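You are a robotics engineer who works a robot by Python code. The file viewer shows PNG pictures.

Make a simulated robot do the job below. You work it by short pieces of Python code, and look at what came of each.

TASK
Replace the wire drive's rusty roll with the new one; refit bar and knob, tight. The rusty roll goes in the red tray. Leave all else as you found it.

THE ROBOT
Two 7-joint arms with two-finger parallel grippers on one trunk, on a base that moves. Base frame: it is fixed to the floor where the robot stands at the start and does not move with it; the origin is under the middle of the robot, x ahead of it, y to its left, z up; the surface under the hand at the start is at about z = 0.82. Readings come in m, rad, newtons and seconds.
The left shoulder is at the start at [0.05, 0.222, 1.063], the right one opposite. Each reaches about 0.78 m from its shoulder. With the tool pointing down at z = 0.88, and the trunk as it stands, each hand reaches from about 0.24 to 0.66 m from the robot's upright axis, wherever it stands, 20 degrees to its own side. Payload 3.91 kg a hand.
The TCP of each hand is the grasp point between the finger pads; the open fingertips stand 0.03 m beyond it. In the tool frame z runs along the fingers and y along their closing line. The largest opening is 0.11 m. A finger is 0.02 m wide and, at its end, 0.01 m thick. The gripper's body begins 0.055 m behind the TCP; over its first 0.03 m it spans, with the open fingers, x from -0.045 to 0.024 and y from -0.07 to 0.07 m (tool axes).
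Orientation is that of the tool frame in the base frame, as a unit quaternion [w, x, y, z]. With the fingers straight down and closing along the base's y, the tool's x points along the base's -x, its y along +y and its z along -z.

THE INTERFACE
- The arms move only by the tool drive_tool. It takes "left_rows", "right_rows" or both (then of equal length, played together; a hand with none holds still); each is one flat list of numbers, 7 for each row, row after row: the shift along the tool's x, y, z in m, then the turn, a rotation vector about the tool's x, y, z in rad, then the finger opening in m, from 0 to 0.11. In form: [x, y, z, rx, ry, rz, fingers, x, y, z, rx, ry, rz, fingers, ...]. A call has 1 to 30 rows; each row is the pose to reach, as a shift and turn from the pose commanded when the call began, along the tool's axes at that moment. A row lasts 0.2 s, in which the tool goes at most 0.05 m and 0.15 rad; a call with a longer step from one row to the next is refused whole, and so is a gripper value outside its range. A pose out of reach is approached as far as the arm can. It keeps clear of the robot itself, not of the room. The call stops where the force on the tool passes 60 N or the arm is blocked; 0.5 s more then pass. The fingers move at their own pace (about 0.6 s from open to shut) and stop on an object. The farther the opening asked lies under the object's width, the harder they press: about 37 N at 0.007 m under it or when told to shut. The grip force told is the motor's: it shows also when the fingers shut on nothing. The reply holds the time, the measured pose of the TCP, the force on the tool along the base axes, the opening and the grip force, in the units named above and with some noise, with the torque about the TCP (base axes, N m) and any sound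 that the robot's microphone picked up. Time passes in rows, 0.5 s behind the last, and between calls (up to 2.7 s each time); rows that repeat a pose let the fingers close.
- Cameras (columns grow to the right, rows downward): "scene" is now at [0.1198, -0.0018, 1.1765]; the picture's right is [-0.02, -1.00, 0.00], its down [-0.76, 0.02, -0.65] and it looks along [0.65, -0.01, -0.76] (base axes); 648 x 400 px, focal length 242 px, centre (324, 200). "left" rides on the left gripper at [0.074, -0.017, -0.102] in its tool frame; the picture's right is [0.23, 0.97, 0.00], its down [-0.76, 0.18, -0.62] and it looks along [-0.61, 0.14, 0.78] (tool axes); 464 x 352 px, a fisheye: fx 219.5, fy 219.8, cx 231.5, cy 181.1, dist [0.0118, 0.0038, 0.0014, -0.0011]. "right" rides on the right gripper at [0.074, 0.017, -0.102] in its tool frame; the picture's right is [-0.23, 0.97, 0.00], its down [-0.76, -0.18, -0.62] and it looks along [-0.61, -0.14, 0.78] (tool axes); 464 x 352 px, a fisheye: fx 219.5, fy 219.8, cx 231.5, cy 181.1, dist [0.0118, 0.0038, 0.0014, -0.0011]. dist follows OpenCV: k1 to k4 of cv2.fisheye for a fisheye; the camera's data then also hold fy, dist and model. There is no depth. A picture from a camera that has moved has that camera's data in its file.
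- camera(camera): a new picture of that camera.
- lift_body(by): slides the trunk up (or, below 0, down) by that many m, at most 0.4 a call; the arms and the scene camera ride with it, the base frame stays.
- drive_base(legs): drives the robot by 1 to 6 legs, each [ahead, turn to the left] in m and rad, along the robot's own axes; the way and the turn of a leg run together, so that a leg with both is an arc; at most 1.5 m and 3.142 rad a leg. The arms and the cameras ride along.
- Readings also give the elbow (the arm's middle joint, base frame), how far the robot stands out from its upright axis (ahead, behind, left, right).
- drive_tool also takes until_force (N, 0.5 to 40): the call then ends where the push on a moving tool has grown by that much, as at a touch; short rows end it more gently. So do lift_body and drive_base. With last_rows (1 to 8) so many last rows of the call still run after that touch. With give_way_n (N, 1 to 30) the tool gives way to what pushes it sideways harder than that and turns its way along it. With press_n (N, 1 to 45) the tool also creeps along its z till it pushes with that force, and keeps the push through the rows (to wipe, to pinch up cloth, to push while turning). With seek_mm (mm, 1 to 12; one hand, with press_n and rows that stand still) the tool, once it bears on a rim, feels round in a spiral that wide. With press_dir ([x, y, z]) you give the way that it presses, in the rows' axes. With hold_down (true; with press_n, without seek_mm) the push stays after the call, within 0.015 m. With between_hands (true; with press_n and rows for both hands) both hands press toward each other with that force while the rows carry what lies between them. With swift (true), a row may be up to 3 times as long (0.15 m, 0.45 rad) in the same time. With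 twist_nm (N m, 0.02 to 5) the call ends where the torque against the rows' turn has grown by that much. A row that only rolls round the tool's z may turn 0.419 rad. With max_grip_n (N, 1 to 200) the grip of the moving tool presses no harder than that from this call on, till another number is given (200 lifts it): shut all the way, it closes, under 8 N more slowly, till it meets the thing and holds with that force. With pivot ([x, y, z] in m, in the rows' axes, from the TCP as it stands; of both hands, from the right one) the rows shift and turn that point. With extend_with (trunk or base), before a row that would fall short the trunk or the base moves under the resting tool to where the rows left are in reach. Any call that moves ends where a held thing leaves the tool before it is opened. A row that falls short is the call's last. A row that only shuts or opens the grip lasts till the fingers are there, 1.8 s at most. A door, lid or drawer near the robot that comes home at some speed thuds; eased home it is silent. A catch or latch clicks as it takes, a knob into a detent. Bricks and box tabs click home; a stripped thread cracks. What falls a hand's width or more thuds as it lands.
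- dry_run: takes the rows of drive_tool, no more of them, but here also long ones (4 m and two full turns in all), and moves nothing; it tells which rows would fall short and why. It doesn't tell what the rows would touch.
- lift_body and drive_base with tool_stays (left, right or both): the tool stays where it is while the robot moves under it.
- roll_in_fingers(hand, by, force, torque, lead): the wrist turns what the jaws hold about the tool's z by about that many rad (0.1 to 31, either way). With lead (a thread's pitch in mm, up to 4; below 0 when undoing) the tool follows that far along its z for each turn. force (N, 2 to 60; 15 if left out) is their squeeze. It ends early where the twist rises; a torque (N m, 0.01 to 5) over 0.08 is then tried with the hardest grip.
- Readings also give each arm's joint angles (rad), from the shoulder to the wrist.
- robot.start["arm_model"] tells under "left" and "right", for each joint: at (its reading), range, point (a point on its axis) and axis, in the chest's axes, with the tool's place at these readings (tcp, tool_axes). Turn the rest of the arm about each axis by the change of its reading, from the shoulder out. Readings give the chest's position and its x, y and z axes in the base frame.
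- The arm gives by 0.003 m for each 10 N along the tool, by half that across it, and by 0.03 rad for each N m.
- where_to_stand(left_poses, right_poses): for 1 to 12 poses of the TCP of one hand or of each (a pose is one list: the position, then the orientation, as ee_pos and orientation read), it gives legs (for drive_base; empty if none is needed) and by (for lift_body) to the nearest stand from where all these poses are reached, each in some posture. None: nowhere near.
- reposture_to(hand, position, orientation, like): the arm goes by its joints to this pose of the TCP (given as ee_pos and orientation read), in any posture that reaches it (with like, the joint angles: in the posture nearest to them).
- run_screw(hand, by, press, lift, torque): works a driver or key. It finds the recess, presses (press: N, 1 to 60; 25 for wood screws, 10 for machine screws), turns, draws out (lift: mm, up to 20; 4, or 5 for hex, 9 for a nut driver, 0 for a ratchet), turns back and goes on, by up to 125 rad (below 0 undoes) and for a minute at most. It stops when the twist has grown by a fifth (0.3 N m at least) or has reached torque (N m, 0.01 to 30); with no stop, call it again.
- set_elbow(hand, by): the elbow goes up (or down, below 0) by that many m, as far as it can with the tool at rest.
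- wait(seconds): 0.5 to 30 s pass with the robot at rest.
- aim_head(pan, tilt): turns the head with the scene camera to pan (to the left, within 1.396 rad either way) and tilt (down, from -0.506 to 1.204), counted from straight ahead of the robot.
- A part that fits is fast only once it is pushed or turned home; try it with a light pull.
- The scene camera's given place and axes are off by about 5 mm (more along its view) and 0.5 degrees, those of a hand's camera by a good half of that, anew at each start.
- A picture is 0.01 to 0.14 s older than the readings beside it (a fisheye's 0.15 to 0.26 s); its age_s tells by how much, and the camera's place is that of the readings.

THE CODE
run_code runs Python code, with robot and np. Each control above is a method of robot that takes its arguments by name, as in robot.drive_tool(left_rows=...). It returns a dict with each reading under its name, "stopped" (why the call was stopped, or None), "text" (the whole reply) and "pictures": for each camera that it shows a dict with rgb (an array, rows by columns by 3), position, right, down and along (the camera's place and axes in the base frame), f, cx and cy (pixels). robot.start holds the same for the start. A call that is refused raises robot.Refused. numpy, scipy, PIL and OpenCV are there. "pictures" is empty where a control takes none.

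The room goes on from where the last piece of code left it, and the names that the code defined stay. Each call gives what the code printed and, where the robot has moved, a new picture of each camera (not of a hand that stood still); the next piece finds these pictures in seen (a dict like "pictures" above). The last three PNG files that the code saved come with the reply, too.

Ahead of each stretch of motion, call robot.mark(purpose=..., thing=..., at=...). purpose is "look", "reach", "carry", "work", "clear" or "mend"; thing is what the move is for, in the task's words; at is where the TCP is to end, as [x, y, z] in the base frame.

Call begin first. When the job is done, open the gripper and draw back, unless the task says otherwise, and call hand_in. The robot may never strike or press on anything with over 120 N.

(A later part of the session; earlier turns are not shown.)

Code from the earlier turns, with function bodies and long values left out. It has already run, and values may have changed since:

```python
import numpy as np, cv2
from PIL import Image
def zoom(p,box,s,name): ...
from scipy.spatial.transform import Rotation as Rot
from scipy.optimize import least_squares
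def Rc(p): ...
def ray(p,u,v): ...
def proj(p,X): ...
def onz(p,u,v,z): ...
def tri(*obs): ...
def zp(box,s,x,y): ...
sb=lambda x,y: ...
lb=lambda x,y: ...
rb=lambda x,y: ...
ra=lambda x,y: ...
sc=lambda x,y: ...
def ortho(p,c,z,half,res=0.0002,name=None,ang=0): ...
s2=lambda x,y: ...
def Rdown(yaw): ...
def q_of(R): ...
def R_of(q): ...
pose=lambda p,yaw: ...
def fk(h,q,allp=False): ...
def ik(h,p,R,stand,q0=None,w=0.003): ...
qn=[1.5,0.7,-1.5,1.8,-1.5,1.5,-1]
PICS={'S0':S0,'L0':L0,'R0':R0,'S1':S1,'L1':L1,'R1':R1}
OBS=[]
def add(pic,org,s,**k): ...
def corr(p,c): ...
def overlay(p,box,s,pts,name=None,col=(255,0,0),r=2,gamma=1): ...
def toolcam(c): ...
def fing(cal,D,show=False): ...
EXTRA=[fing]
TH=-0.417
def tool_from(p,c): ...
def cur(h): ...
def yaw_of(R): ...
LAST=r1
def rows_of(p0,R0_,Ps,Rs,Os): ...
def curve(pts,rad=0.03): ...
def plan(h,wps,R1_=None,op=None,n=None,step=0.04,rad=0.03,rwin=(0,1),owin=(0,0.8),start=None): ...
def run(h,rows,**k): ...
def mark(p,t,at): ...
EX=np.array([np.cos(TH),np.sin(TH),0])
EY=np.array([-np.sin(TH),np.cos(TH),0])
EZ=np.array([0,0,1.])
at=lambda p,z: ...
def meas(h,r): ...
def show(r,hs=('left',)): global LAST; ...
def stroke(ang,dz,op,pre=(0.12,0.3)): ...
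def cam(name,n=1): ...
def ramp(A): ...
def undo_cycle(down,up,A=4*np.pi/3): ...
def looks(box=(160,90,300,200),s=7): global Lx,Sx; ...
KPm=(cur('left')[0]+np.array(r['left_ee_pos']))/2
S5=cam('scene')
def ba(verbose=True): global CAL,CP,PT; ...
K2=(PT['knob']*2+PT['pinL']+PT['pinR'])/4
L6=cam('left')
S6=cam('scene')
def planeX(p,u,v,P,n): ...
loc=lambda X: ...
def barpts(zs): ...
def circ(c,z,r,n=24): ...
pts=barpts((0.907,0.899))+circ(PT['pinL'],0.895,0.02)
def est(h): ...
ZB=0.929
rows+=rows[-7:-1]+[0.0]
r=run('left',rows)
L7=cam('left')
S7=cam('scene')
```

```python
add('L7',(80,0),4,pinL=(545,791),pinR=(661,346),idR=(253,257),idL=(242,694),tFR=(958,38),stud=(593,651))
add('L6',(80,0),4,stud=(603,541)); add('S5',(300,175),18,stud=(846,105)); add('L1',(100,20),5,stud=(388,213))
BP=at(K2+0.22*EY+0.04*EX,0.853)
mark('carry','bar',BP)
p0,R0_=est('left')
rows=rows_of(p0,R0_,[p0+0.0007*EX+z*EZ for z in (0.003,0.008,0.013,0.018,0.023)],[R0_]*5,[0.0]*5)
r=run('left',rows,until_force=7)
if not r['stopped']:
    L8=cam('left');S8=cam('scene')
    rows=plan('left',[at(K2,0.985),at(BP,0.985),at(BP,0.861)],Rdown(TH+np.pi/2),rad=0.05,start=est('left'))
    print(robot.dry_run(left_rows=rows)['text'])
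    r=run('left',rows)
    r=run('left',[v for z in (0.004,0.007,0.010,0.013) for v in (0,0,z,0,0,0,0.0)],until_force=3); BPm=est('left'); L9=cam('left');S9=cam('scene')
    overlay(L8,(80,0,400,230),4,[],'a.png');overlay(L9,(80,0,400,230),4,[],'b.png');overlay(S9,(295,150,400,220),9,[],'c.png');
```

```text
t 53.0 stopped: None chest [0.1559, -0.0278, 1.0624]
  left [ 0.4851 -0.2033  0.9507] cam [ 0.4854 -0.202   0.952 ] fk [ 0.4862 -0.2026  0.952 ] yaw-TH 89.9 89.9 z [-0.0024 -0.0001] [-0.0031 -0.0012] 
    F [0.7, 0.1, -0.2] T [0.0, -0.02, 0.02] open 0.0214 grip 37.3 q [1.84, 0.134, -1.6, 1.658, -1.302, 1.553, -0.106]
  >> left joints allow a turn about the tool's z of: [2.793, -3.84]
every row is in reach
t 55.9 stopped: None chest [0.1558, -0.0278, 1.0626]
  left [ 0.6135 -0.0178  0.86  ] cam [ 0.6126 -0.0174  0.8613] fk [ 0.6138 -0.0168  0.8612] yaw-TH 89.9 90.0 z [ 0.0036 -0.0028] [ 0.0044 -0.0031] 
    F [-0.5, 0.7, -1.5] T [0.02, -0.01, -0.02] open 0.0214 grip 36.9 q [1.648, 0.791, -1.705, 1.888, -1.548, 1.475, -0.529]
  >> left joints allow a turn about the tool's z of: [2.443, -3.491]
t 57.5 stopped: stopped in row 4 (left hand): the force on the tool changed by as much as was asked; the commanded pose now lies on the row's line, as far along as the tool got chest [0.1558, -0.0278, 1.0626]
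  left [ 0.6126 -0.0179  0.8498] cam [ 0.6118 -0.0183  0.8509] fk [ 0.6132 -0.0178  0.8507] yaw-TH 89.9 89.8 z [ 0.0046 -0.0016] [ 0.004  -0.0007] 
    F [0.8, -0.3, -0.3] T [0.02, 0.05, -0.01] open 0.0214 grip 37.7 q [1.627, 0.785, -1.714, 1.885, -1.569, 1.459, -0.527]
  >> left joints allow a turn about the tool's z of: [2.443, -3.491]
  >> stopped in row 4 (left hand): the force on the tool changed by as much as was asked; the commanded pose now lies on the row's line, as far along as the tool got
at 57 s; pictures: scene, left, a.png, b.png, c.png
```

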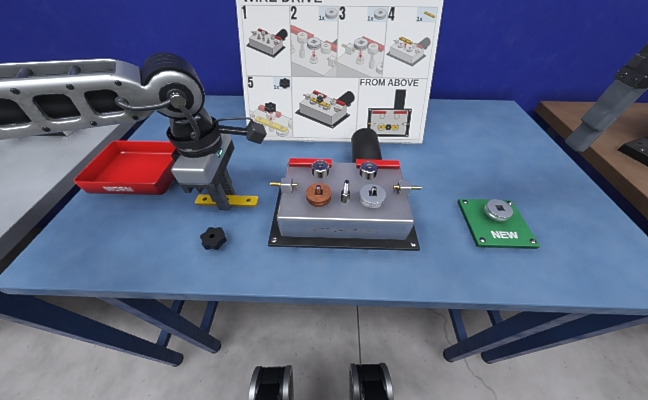

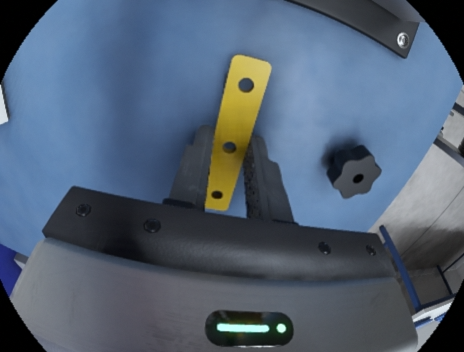

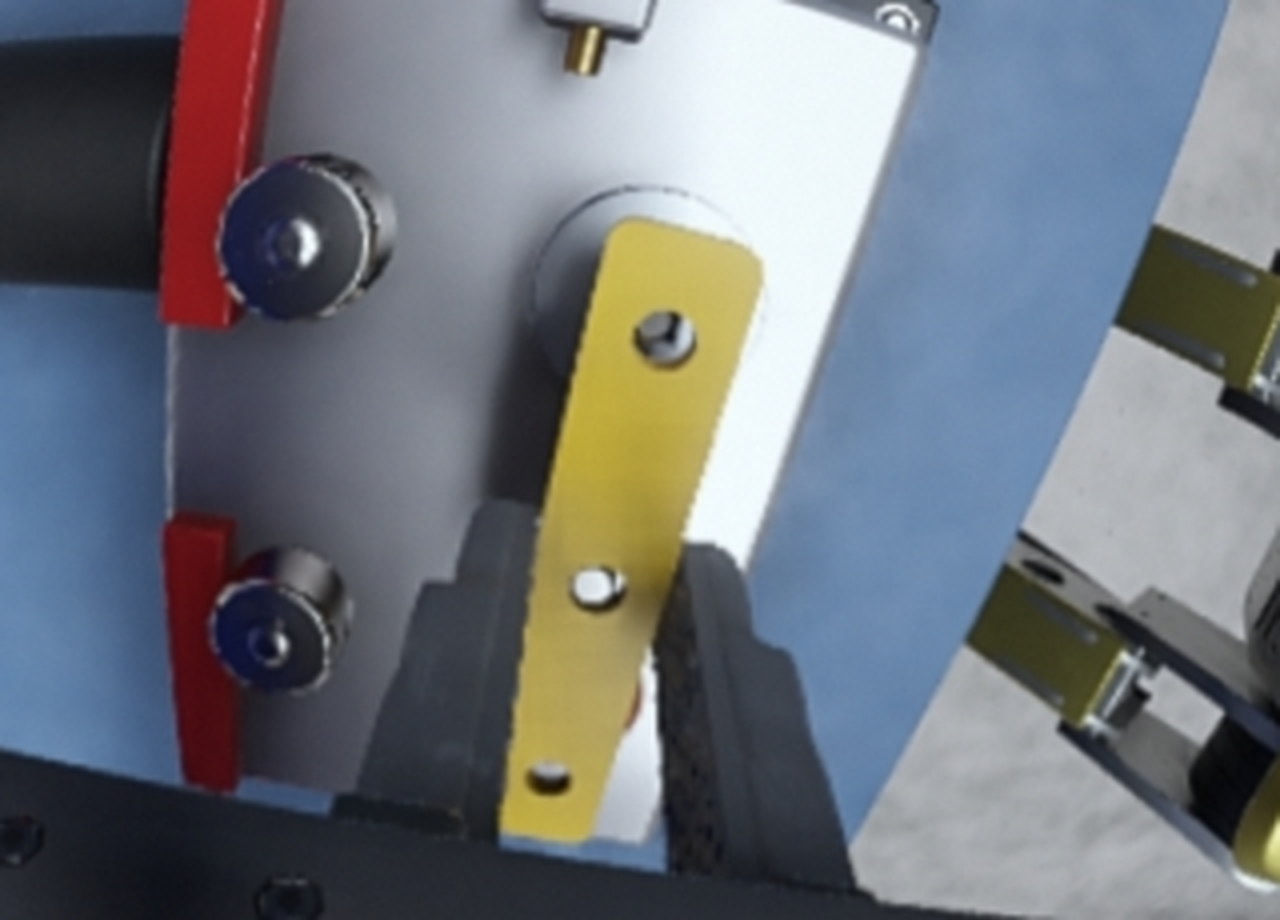

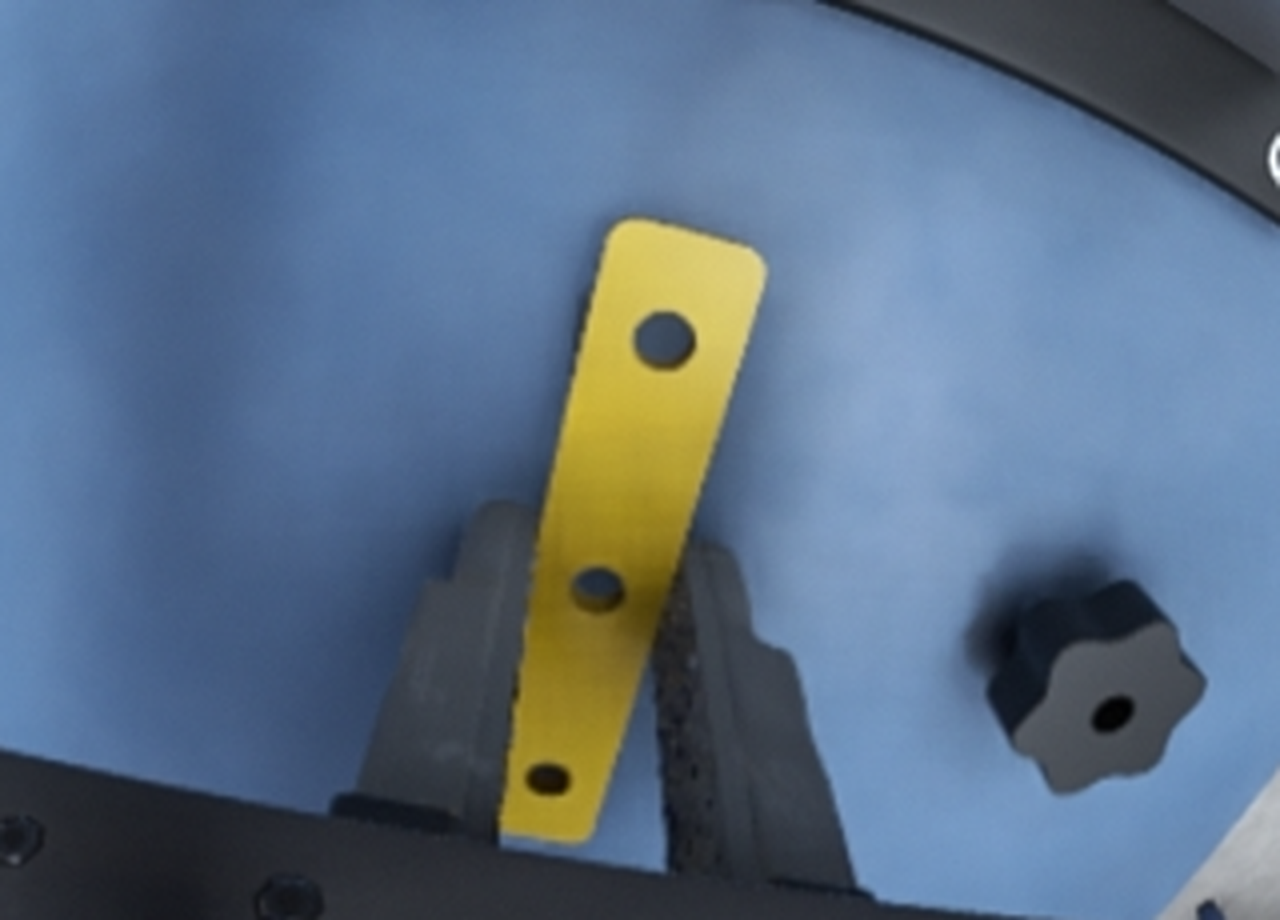

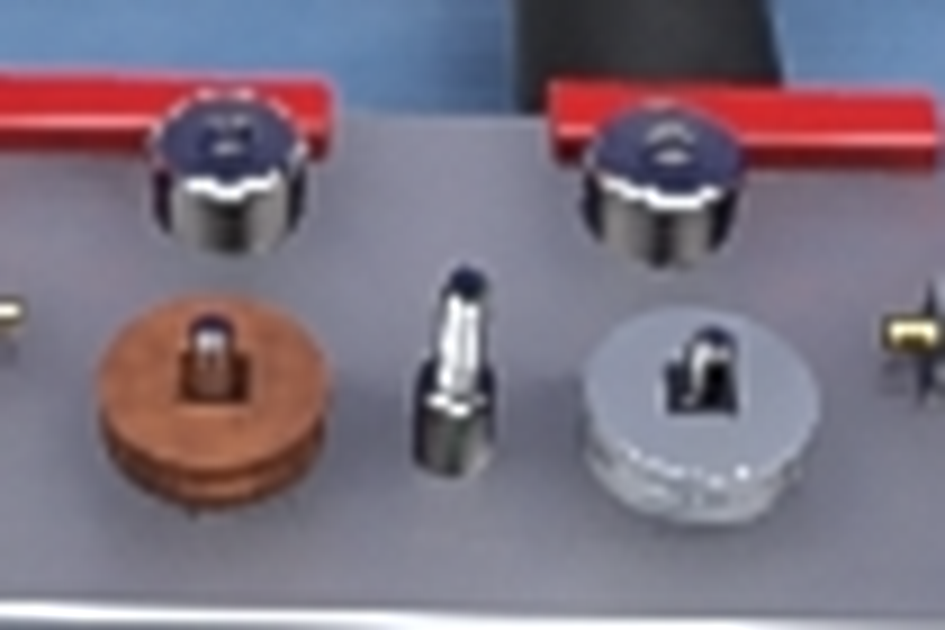

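```python
PICS['L8']=L8
add('L8',(80,0),4,idR=(291,243),idL=(267,641),tFR=(919,43),stud=(592,585),sFR=(897,23))
ba(False); print({k:PT[k] for k in ('pinL','pinR','stud','knob','new')})
SH=PT['pinL'].copy()
mark('clear','bar',BPm[0])
run('left',[0,0,-0.0004,0,0,0,0.036])
mark('reach','rusty roll',at(SH,0.916))
rows=plan('left',[at(BPm[0],0.975),at(SH,0.98),at(SH,0.945)],Rdown(TH+np.pi/2),0.053,rad=0.05,owin=(0.2,0.7),start=est('left'))
r=run('left',rows); L10=cam('left')
rows=plan('left',[at(SH,0.9155)],Rdown(TH+np.pi/2),n=4,start=est('left'))
rows+=rows[-7:-1]+[0.0]
r=run('left',rows); PRG=est('left')
L11=cam('left');S11=cam('scene');PICS['L11']=L11
overlay(corr(L11,CAL['L']),(80,0,400,230),4,list(PT.values()),'a.png');
ortho(corr(L11,CAL['L']),SH,0.898,0.03,0.0001,'b.png',ang=TH);
```

```text
{'pinL': array([ 0.503 , -0.1644,  0.9089]), 'pinR': array([ 0.469 , -0.2408,  0.9089]), 'stud': array([ 0.4859, -0.2029,  0.9241]), 'knob': array([ 0.4859, -0.2025,  0.9282]), 'new': array([ 0.3916, -0.456 ,  0.8504])}
t 58.0 stopped: None chest [0.1558, -0.0278, 1.0626]
  left [ 0.6126 -0.0178  0.8498] cam [ 0.6118 -0.0183  0.851 ] fk [ 0.6132 -0.0178  0.8507] yaw-TH 89.9 89.8 z [ 0.0044 -0.0014] [ 0.004  -0.0007] 
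    F [0.1, 0.5, -0.3] T [0.0, -0.01, 0.0] open 0.0358 grip 0.0 q [1.627, 0.785, -1.714, 1.885, -1.569, 1.459, -0.527]
  >> left joints allow a turn about the tool's z of: [2.443, -3.491]
t 60.6 stopped: None chest [0.1558, -0.0278, 1.0627]
  left [ 0.5018 -0.1663  0.9444] cam [ 0.5021 -0.1656  0.9452] fk [ 0.5036 -0.1661  0.9447] yaw-TH 89.8 89.9 z [ 0.0011 -0.0038] [ 0.0026 -0.0045] 
    F [0.4, -0.3, -0.6] T [0.01, 0.0, -0.03] open 0.0536 grip 0.1 q [1.803, 0.269, -1.585, 1.773, -1.346, 1.569, -0.12]
  >> left joints allow a turn about the tool's z of: [2.793, -3.84]
t 62.7 stopped: None chest [0.1558, -0.0278, 1.0627]
  left [ 0.5044 -0.1632  0.9153] cam [ 0.503  -0.1638  0.9159] fk [ 0.5048 -0.1633  0.916 ] yaw-TH 90.2 90.1 z [-0.0008  0.004 ] [0.0005 0.0024] 
    F [0.8, 0.3, -0.6] T [-0.01, -0.01, 0.01] open 0.0392 grip 37.3 q [1.756, 0.276, -1.627, 1.794, -1.398, 1.529, -0.11]
  >> left joints allow a turn about the tool's z of: [2.793, -3.84]
at 63 s; pictures: scene, left, a.png, b.png
```

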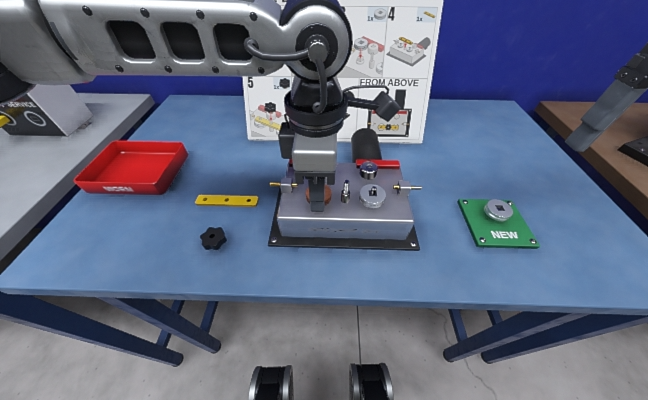

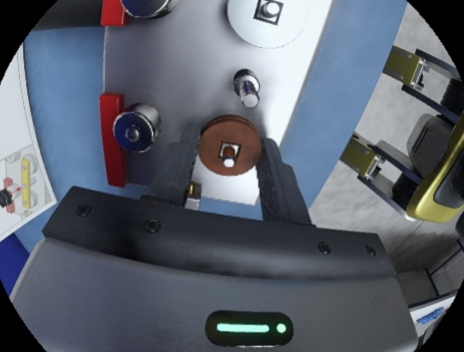

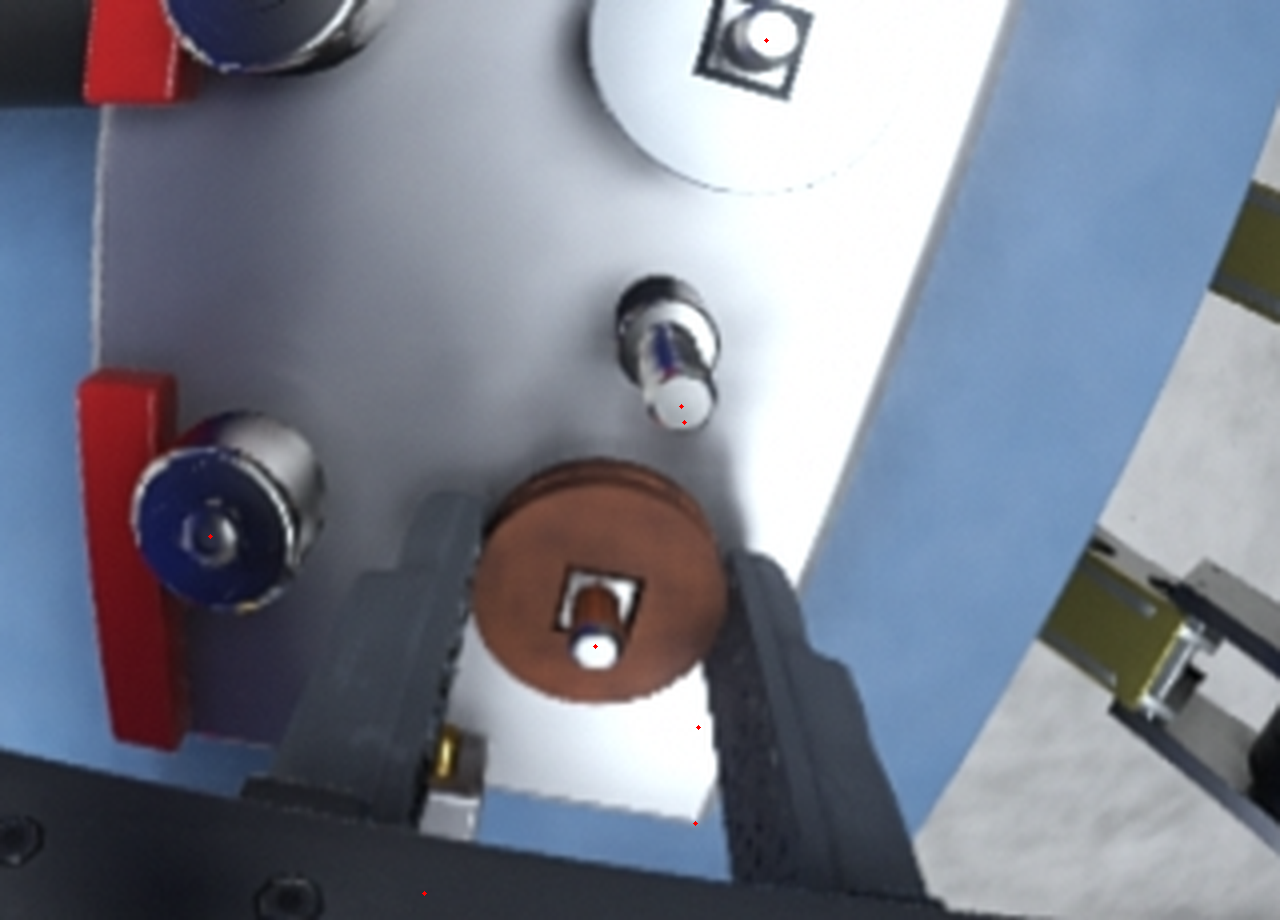

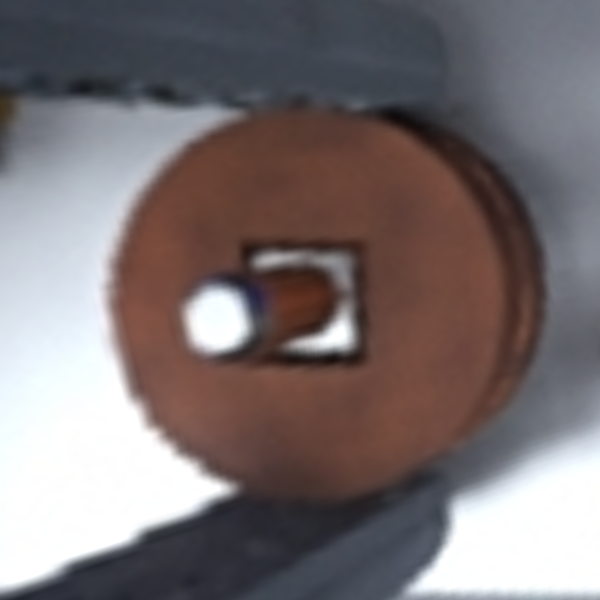

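```python
add('L11',(80,0),4,pinL=(595,651),pinR=(771,35),idL=(209,536),stud=(680,405),tFL=(697,820))
c=[onz(corr(S11,CAL['S']),*q,0.856) for q in [(74,180),(108,141),(183,142),(160,184)]]; TR=np.mean(c,0); print(c,TR)
TRp=at(TR-0.005*EX-0.01*EY,0.855)
mark('carry','rusty roll',TRp)
p0,R0_=est('left')
rows=rows_of(p0,R0_,[p0+z*EZ for z in (0.003,0.008,0.013,0.018)],[R0_]*4,[0.0]*4)
r=run('left',rows,until_force=12)
if not r['stopped']:
    rows=plan('left',[at(SH,0.975),at(TRp,0.955),at(TRp,0.868)],Rdown(TH+np.pi/2),rad=0.05,step=0.047,start=est('left'))
    print(robot.dry_run(left_rows=rows)['text'])
    r=run('left',rows)
L12=cam('left');S12=cam('scene');overlay(S12,(295,150,400,220),9,[],'c.png');
```

```text
[array([0.7395, 0.2322, 0.856 ]), array([0.8538, 0.1926, 0.856 ]), array([0.788, 0.041, 0.856]), array([0.6677, 0.0838, 0.856 ])] [0.7623 0.1374 0.856 ]
t 63.9 stopped: None chest [0.1558, -0.0278, 1.0627]
  left [ 0.5031 -0.1642  0.9335] cam [ 0.5023 -0.162   0.9341] fk [ 0.5038 -0.1628  0.934 ] yaw-TH 90.1 90.1 z [-0.002  0.001] [-0.0021  0.0039] 
    F [-0.8, -0.7, -1.3] T [0.02, 0.04, -0.01] open 0.0392 grip 37.1 q [1.784, 0.276, -1.599, 1.785, -1.361, 1.56, -0.115]
  >> left joints allow a turn about the tool's z of: [2.793, -3.84]
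every row is in reach
t 67.3 stopped: None chest [0.1559, -0.0278, 1.0622]
  left [0.7529 0.1315 0.867 ] cam [0.7521 0.1307 0.8694] fk [0.7536 0.132  0.8686] yaw-TH 90.1 90.2 z [-0.0002  0.0041] [-0.0015  0.0029] 
    F [0.3, -0.3, -1.3] T [0.0, -0.02, 0.02] open 0.0392 grip 36.8 q [1.618, 0.99, -1.655, 1.405, -1.539, 1.534, -1.204]
  >> left joints allow a turn about the tool's z of: [1.745, -4.189]
at 67 s; pictures: scene, left, c.png
```

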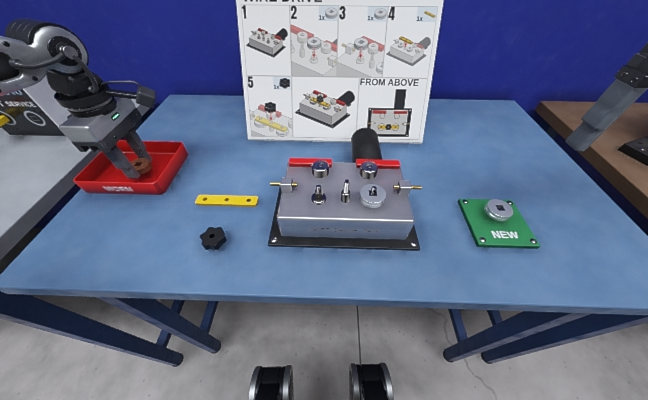

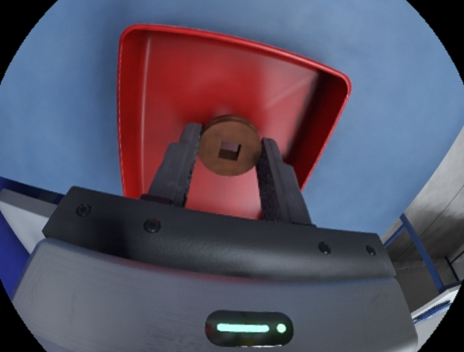

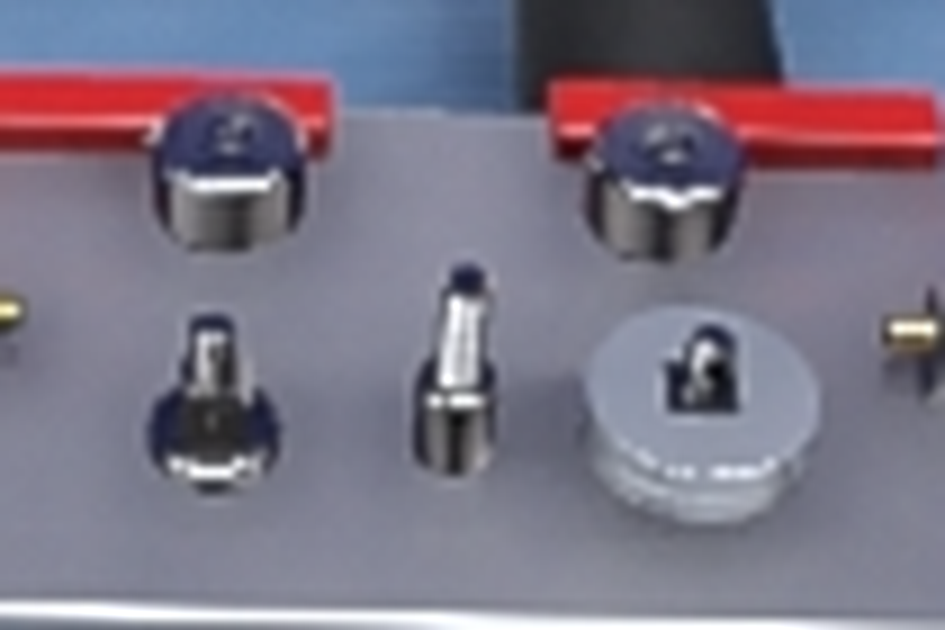

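```python
r=run('left',[v for z in (0.005,0.01,0.013,0.016,0.019) for v in (0,0,z,0,0,0,0.0)],until_force=3)
WAITL=at(BPm[0]+0.06*EY,0.93)
mark('clear','rusty roll',WAITL)
run('left',[0,0,-0.0004,0,0,0,0.052])
p0,_=est('left')
rows=plan('left',[at(p0,0.93),WAITL],Rdown(TH+np.pi/2),0.038,rad=0.035,owin=(0.4,1),start=est('left'))
r=run('left',rows)
NW=PT['new'].copy()
pr,Rr=est('right')
for yw in (-90,-45,0):
    Ps=[at(NW,0.93),at(NW,0.868),at(NW,0.99),at(SH,0.99),at(SH,0.915)]
    Rs=[Rdown(TH+np.radians(yw))]*3+[Rdown(TH-np.pi/2)]*2
    print(yw,robot.dry_run(right_rows=rows_of(pr,Rr,Ps,Rs,[0.05]*5))['text'])
```

```text
t 69.0 stopped: stopped in row 5 (left hand): the force on the tool changed by as much as was asked; the commanded pose now lies on the row's line, as far along as the tool got chest [0.1558, -0.0278, 1.0629]
  left [0.753  0.1299 0.8535] cam [0.7541 0.13   0.8549] fk [0.7536 0.1302 0.8538] yaw-TH 90.2 90.1 z [0.0007 0.0019] [-0.0008  0.0019] 
    F [-0.2, 0.1, 0.5] T [-0.01, -0.03, -0.01] open 0.0392 grip 37.2 q [1.609, 0.984, -1.691, 1.403, -1.536, 1.489, -1.204]
  >> left joints allow a turn about the tool's z of: [1.745, -4.189]
  >> stopped in row 5 (left hand): the force on the tool changed by as much as was asked; the commanded pose now lies on the row's line, as far along as the tool got
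t 69.6 stopped: None chest [0.1558, -0.0278, 1.063]
  left [0.7524 0.1298 0.8544] cam [0.7523 0.1303 0.8547] fk [0.7538 0.1301 0.8554] yaw-TH 90.1 90.1 z [0.0005 0.0028] [0.0001 0.0016] 
    F [-0.3, 0.8, 0.1] T [0.0, -0.01, 0.01] open 0.0517 grip 0.1 q [1.611, 0.984, -1.689, 1.403, -1.536, 1.492, -1.204]
  >> left joints allow a turn about the tool's z of: [1.745, -4.189]
t 71.7 stopped: None chest [0.1558, -0.0277, 1.063]
  left [0.6365 0.0378 0.9309] cam [0.636  0.0371 0.9309] fk [0.6372 0.0379 0.9305] yaw-TH 90.2 90.1 z [0.0044 0.0034] [0.0027 0.0023] 
    F [-0.4, 0.6, -0.3] T [0.04, -0.01, 0.01] open 0.0377 grip 0.0 q [1.768, 0.942, -1.627, 1.869, -1.433, 1.637, -0.691]
  >> left joints allow a turn about the tool's z of: [2.269, -3.665]
-90 right hand would fall short: row 4, 5 (row 4: joint 1, 2 at its end (1 is at the shoulder); short by 0.09 m and 0.0 rad; another posture of the arm reaches the last pose; with extend_with the robot looks for a place from which the rows are in reach)
-45 right hand would fall short: row 4, 5 (row 4: joint 1, 2 at its end (1 is at the shoulder); short by 0.092 m and 0.209 rad; another posture of the arm reaches the last pose; with extend_with the robot looks for a place from which the rows are in reach)
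0 right hand would fall short: row 4, 5 (row 4: joint 1, 2 at its end (1 is at the shoulder); short by 0.091 m and 0.471 rad; another posture of the arm reaches the last pose; with extend_with the robot looks for a place from which the rows are in reach)
at 72 s; pictures: scene, left
```

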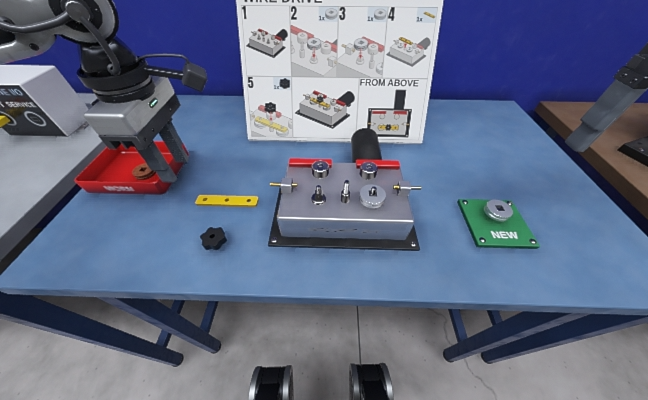

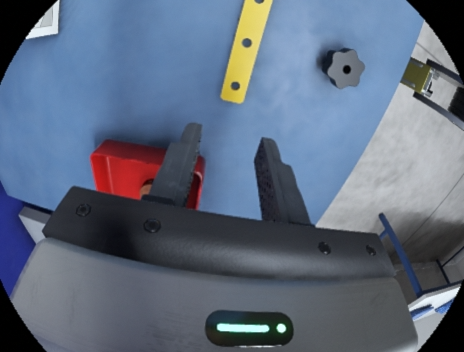

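```python
ST=(0.1558,-0.0278,-0.3657,1.063)
q0=np.array(LAST['right_joint angles'])
for z in (0.96,0.99):
    q1,e,el=ik('right',at(NW,z),Rdown(TH-np.pi/2),ST,qn); print(z,q1,e,el)
    B=Rot.from_euler('z',ST[2])
    for t in np.linspace(0,1,9):
        P,M,pts=fk('right',q0+(q1-q0)*t,True); W=lambda x:B.apply(x)+[ST[0],ST[1],ST[3]]
        print('  ',loc(W(P)),M[:,2],loc(W(pts[3])))
ims=[ortho(CP[k],NW,NW[2],0.028,0.0001,ang=TH) for k in ('R0','R1')]
Image.fromarray(np.hstack(ims)).save('a.png')
d=PT['nBL']-PT['nFL'];print(np.degrees(np.arctan2(d[1],d[0])-TH))
```

```text
0.96 [ 2.05  1.25 -1.83  2.01 -1.35  1.69 -0.76] 0.0 [ 0.12 -0.55  1.11]
   [-0.008  -0.3199  1.031 ] [ 0.0018 -0.     -1.    ] [-0.2646 -0.4518  1.2043]
   [-0.0234 -0.3544  1.0193] [ 0.0276  0.0598 -0.9978] [-0.2961 -0.4685  1.177 ]
   [-0.0329 -0.3689  0.9985] [ 0.0426  0.1368 -0.9897] [-0.312  -0.4807  1.1427]
   [-0.0335 -0.365   0.9754] [ 0.0438  0.2112 -0.9765] [-0.3114 -0.488   1.1085]
   [-0.0263 -0.3471  0.9565] [ 0.0302  0.2625 -0.9645] [-0.2963 -0.4906  1.0811]
   [-0.0149 -0.3217  0.9452] [ 0.0067  0.2738 -0.9618] [-0.2709 -0.4888  1.0656]
   [-0.0029 -0.2962  0.9422] [-0.0149  0.234  -0.9721] [-0.2412 -0.4832  1.0654]
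   [ 0.0076 -0.2778  0.9466] [-0.0211  0.1405 -0.9899] [-0.2139 -0.4746  1.0809]
   [ 0.0162 -0.2719  0.9577] [-0.0046 -0.0006 -1.    ] [-0.1951 -0.464   1.1102]
0.99 [ 2.17  1.22 -1.87  1.97 -1.28  1.74 -0.77] 0.0 [ 0.12 -0.54  1.13]
   [-0.008  -0.3199  1.031 ] [ 0.0018 -0.     -1.    ] [-0.2646 -0.4518  1.2043]
   [-0.0242 -0.3546  1.0221] [ 0.0312  0.0706 -0.997 ] [-0.2976 -0.469   1.1759]
   [-0.0336 -0.3682  1.0037] [ 0.0491  0.159  -0.9861] [-0.3133 -0.4814  1.1401]
   [-0.0332 -0.3628  0.9833] [ 0.0511  0.2424 -0.9688] [-0.3111 -0.4886  1.1051]
   [-0.0247 -0.3434  0.968 ] [ 0.0352  0.2979 -0.9539] [-0.2934 -0.4906  1.0783]
   [-0.0124 -0.3171  0.9612] [ 0.008   0.3073 -0.9516] [-0.2656 -0.488   1.0657]
   [-0.0003 -0.2918  0.9633] [-0.016   0.2597 -0.9656] [-0.2349 -0.4816  1.07  ]
   [ 0.0096 -0.2749  0.9729] [-0.0216  0.1542 -0.9878] [-0.209  -0.4721  1.0912]
   [ 0.0168 -0.2718  0.9896] [-0.0025  0.0003 -1.    ] [-0.1946 -0.4605  1.126 ]
-0.34779175363743153
at 72 s; pictures: a.png
```

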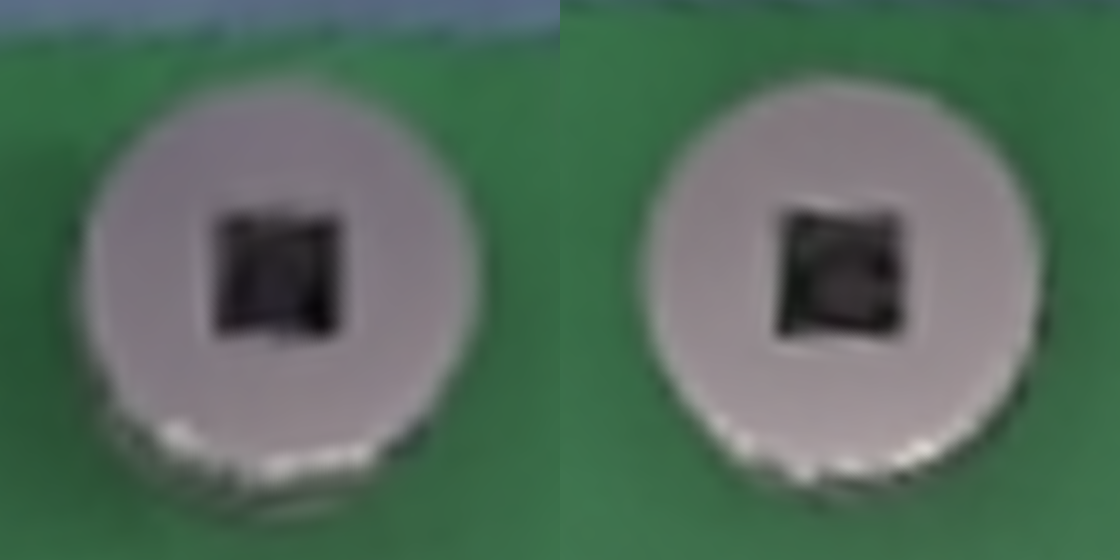

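```python
ZN=NW[2]+0.0172
mark('reach','new roll',at(NW,ZN))
q1,e,el=ik('right',at(NW,0.945),Rdown(TH-np.pi/2),ST,qn)
r=robot.reposture_to(hand='right',position=[float(x) for x in at(NW,0.945)],orientation=q_of(Rdown(TH-np.pi/2)),like=[float(x) for x in q1]); show(r,('right',))
rows=plan('right',[at(NW,0.892)],Rdown(TH-np.pi/2),0.054,n=4,start=est('right'))
r=run('right',rows)
R2=cam('right');PICS['R2']=R2
overlay(corr(R2,CAL['R']),(80,0,400,230),4,list(PT.values()),'a.png');
pr,Rr=est('right')
Ps=[at(NW,0.868),at(NW,0.99),at(SH,0.99),at(SH,0.915)]
print(robot.dry_run(right_rows=rows_of(pr,Rr,Ps,[Rdown(TH-np.pi/2)]*4,[0.05]*4))['text'])
```

```text
t 75.8 stopped: None chest [0.1559, -0.0278, 1.0629]
  right [ 0.392  -0.4564  0.9441] cam [ 0.3922 -0.4574  0.9456] fk [ 0.3921 -0.4554  0.9455] yaw-TH -89.8 -89.7 z [-0.0029  0.0012] [-0.0041  0.0026] 
    F [0.1, 0.2, 0.1] T [-0.05, 0.0, 0.03] open 0.1102 grip 0.1 q [1.885, 1.257, -1.679, 2.021, -1.396, 1.703, -0.754]
t 76.9 stopped: None chest [0.1558, -0.0278, 1.0626]
  right [ 0.3902 -0.4551  0.8928] cam [ 0.3899 -0.4547  0.8925] fk [ 0.3916 -0.4542  0.8931] yaw-TH -89.9 -89.9 z [ 0.0001 -0.0037] [ 0.0014 -0.0015] 
    F [0.3, -0.3, 1.2] T [-0.01, -0.01, -0.05] open 0.0544 grip 0.1 q [1.819, 1.276, -1.782, 2.061, -1.497, 1.56, -0.745]
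  >> right joints allow a turn about the tool's z of: [3.665, -2.269]
every row is in reach
at 77 s; pictures: scene, right, a.png
```

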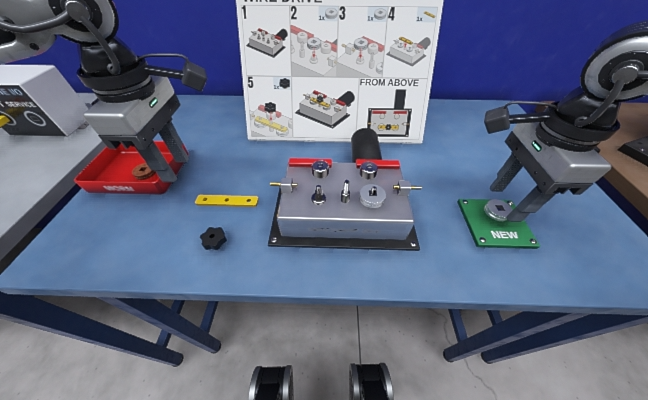

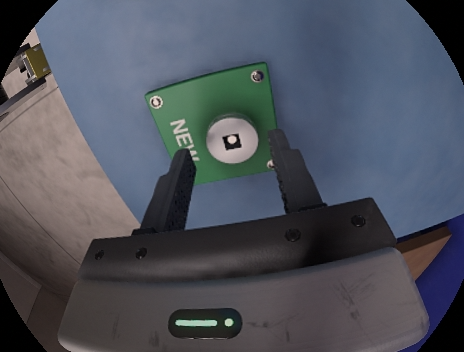

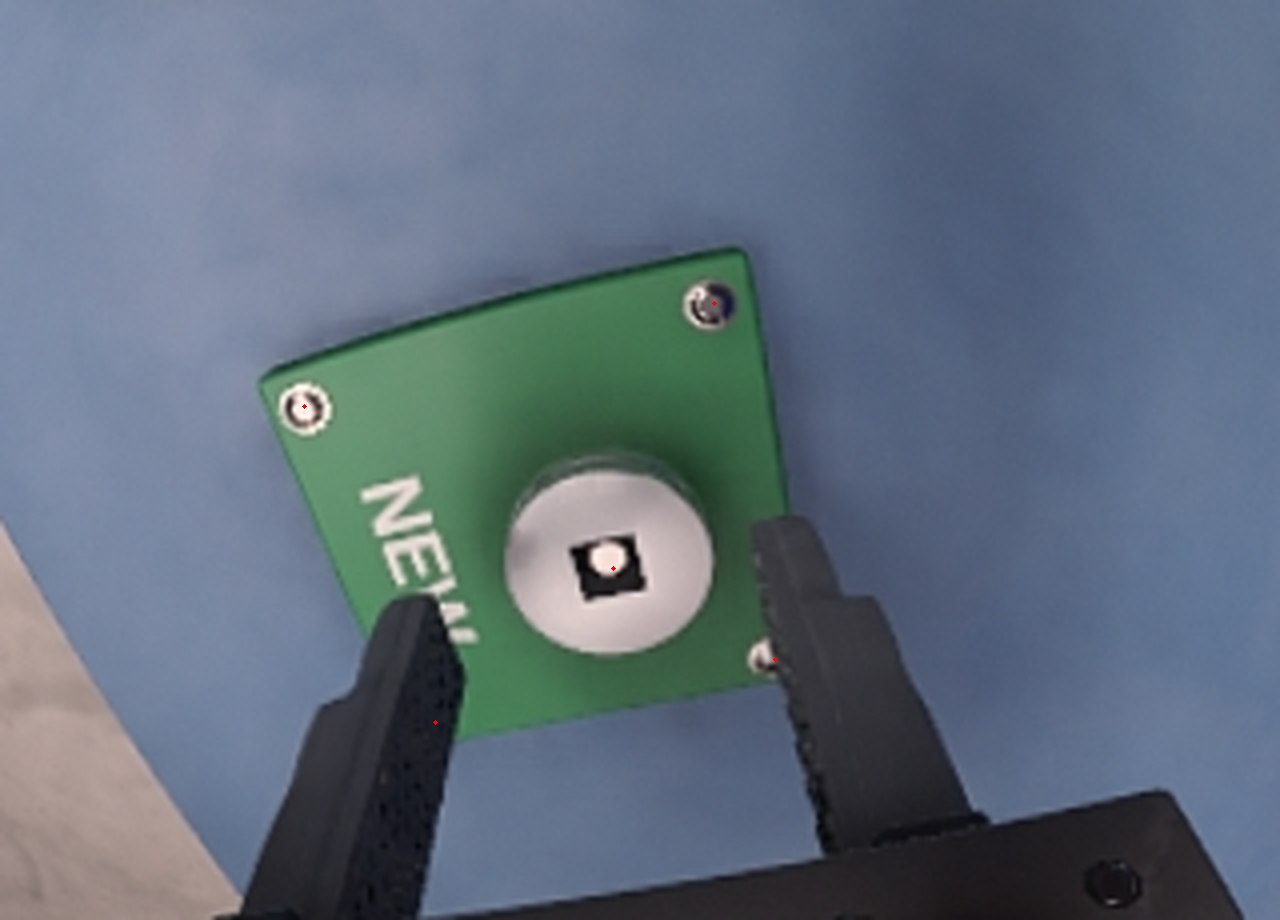

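```python
add('R2',(80,0),4,nBL=(709,305),nFL=(305,408),new=(609,567),nBR=(769,657))
ba(False); NW=PT['new'].copy(); print(NW,CAL['R'])
rows=plan('right',[at(NW,ZN)],Rdown(TH-np.pi/2),0.05,n=4,start=est('right'))
rows+=rows[-7:-1]+[0.0]
r=run('right',rows); PNG_=est('right')
R3=cam('right');PICS['R3']=R3
overlay(corr(R3,CAL['R']),(80,0,400,230),4,list(PT.values()),'a.png');
overlay(R3,(190,105,280,185),12,[],'b.png');
ortho(corr(R3,CAL['R']),NW,NW[2],0.03,0.0001,'c.png',ang=TH);
```

```text
[ 0.3914 -0.456   0.8501] [ 0.0018 -0.0015 -0.0024 -0.0025 -0.0032  0.0026]
t 79.0 stopped: None chest [0.1558, -0.0278, 1.0626]
  right [ 0.3929 -0.4574  0.8669] cam [ 0.3923 -0.4564  0.8684] fk [ 0.3937 -0.4559  0.868 ] yaw-TH -90.4 -90.4 z [ 0.0009 -0.0016] [ 0.0026 -0.0016] 
    F [-0.1, -0.3, -0.3] T [0.02, 0.03, 0.03] open 0.0388 grip 37.0 q [1.761, 1.272, -1.805, 2.053, -1.548, 1.497, -0.74]
  >> right joints allow a turn about the tool's z of: [3.665, -2.269]
at 79 s; pictures: scene, right, a.png, b.png, c.png
```

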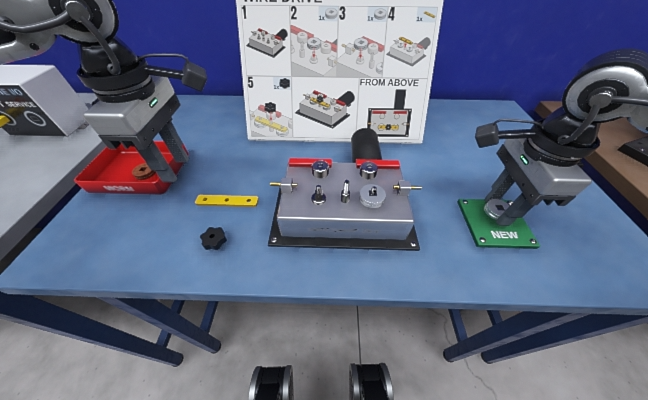

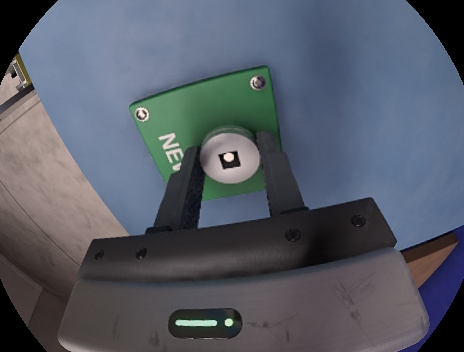

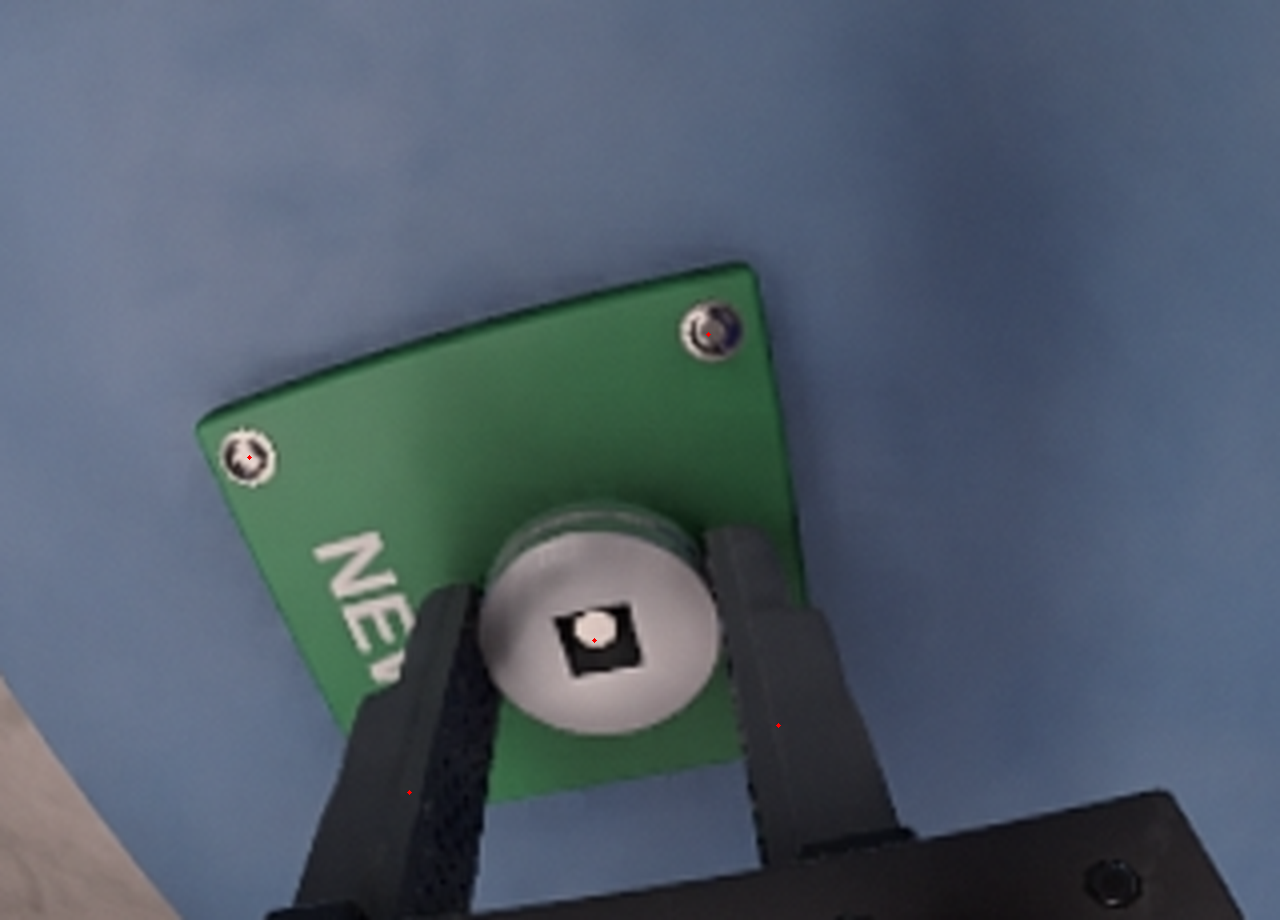

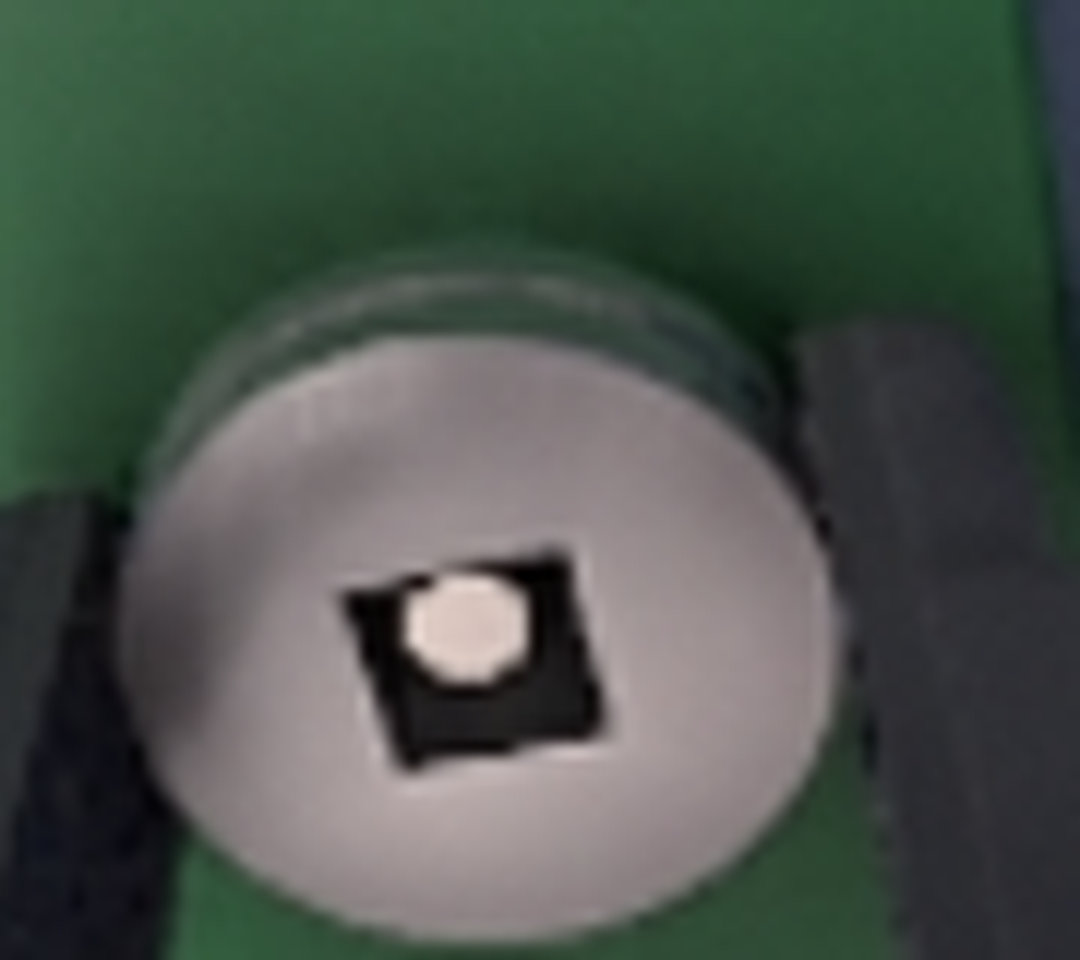

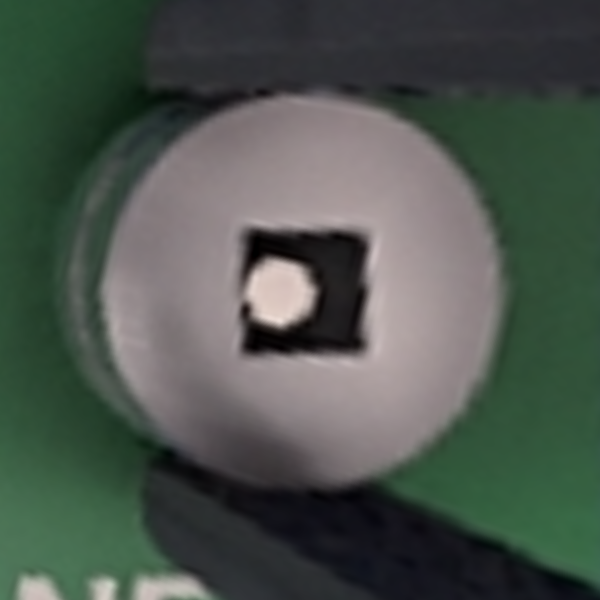

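```python
add('R3',(80,0),4,nBL=(711,330),nFL=(247,458))
TC={c:corr(toolcam(c),CAL[c]) for c in 'LR'}
for zt in (0.0165,0.0175,0.0185):
    cs=np.array([onz(TC['R'],*zp((190,105),12,*q),zt) for q in [(338,592),(570,550),(607,733),(402,772)]])
    e=np.roll(cs,-1,0)-cs
    print(zt,cs.mean(0),np.degrees(np.arctan2(e[:,1],e[:,0])),np.linalg.norm(e,axis=1), np.linalg.norm(onz(TC['R'],*zp((190,105),12,470,335),zt)-onz(TC['R'],*zp((190,105),12,490,943),zt)))
zoom(S6,(300,10,470,130),6,'a.png')
P6=corr(S6,CAL['S'])
for ex in (-0.005,0.017,0.04): print(loc(planeX(P6,452,66,K2+ex*EX,EX)))
print(loc(est('left')[0]))
```

```text
0.0165 [0.0007 0.     0.0165] [  91.471  -177.3691  -89.7865   -1.6483] [0.0126 0.0119 0.0117 0.0122] 0.03915731163668652
0.0175 [ 0.     -0.0001  0.0175] [  91.471  -177.3691  -89.7865   -1.6483] [0.0127 0.012  0.0118 0.0123] 0.03948509966018764
0.0185 [-0.0006 -0.0003  0.0185] [  91.471  -177.3691  -89.7865   -1.6483] [0.0128 0.0121 0.0119 0.0124] 0.03981288768368876
[-0.005  -0.088   1.0838]
[ 0.017  -0.0982  1.0757]
[ 0.04   -0.1088  1.0672]
[0.0406 0.2806 0.9308]
at 79 s; pictures: a.png
```

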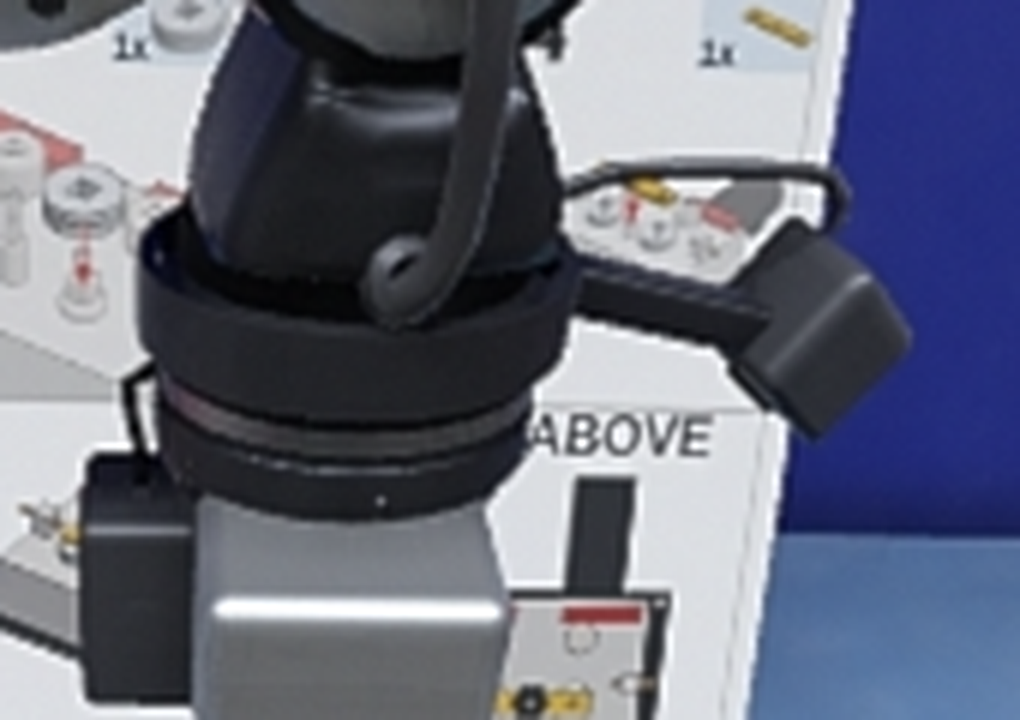

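```python
ba(False); SH=PT['pinL'].copy(); print(SH)
mark('carry','new roll',at(SH,0.9155))
p0,_=est('right')
rows=plan('right',[at(p0,0.985),at(SH,0.985),at(SH,0.949)],Rdown(TH-np.pi/2),rad=0.06,step=0.045,start=est('right'))
last=rows[-7:]; rows+=[last[0],last[1],last[2]+0.003]+last[3:]
print(robot.dry_run(right_rows=rows)['text'])
r=run('right',rows)
R4=cam('right');PICS['R4']=R4;S13=cam('scene')
overlay(corr(R4,CAL['R']),(80,0,400,230),4,list(PT.values()),'a.png');
overlay(S13,(280,150,385,220),9,[],'b.png');
```

```text
[ 0.5029 -0.1644  0.9092]
every row is in reach
t 82.3 stopped: None chest [0.1559, -0.0278, 1.0623]
  right [ 0.4986 -0.1646  0.9463] cam [ 0.5003 -0.1645  0.9477] fk [ 0.5011 -0.1633  0.947 ] yaw-TH -90.0 -90.0 z [0.0036 0.0022] [0.0039 0.0033] 
    F [-0.4, 0.5, -0.6] T [0.0, 0.01, -0.01] open 0.0388 grip 37.3 q [1.899, 0.291, -1.679, 1.803, -1.269, 1.485, -0.038]
  >> right joints allow a turn about the tool's z of: [3.84, -2.967]
at 82 s; pictures: scene, right, a.png, b.png
```

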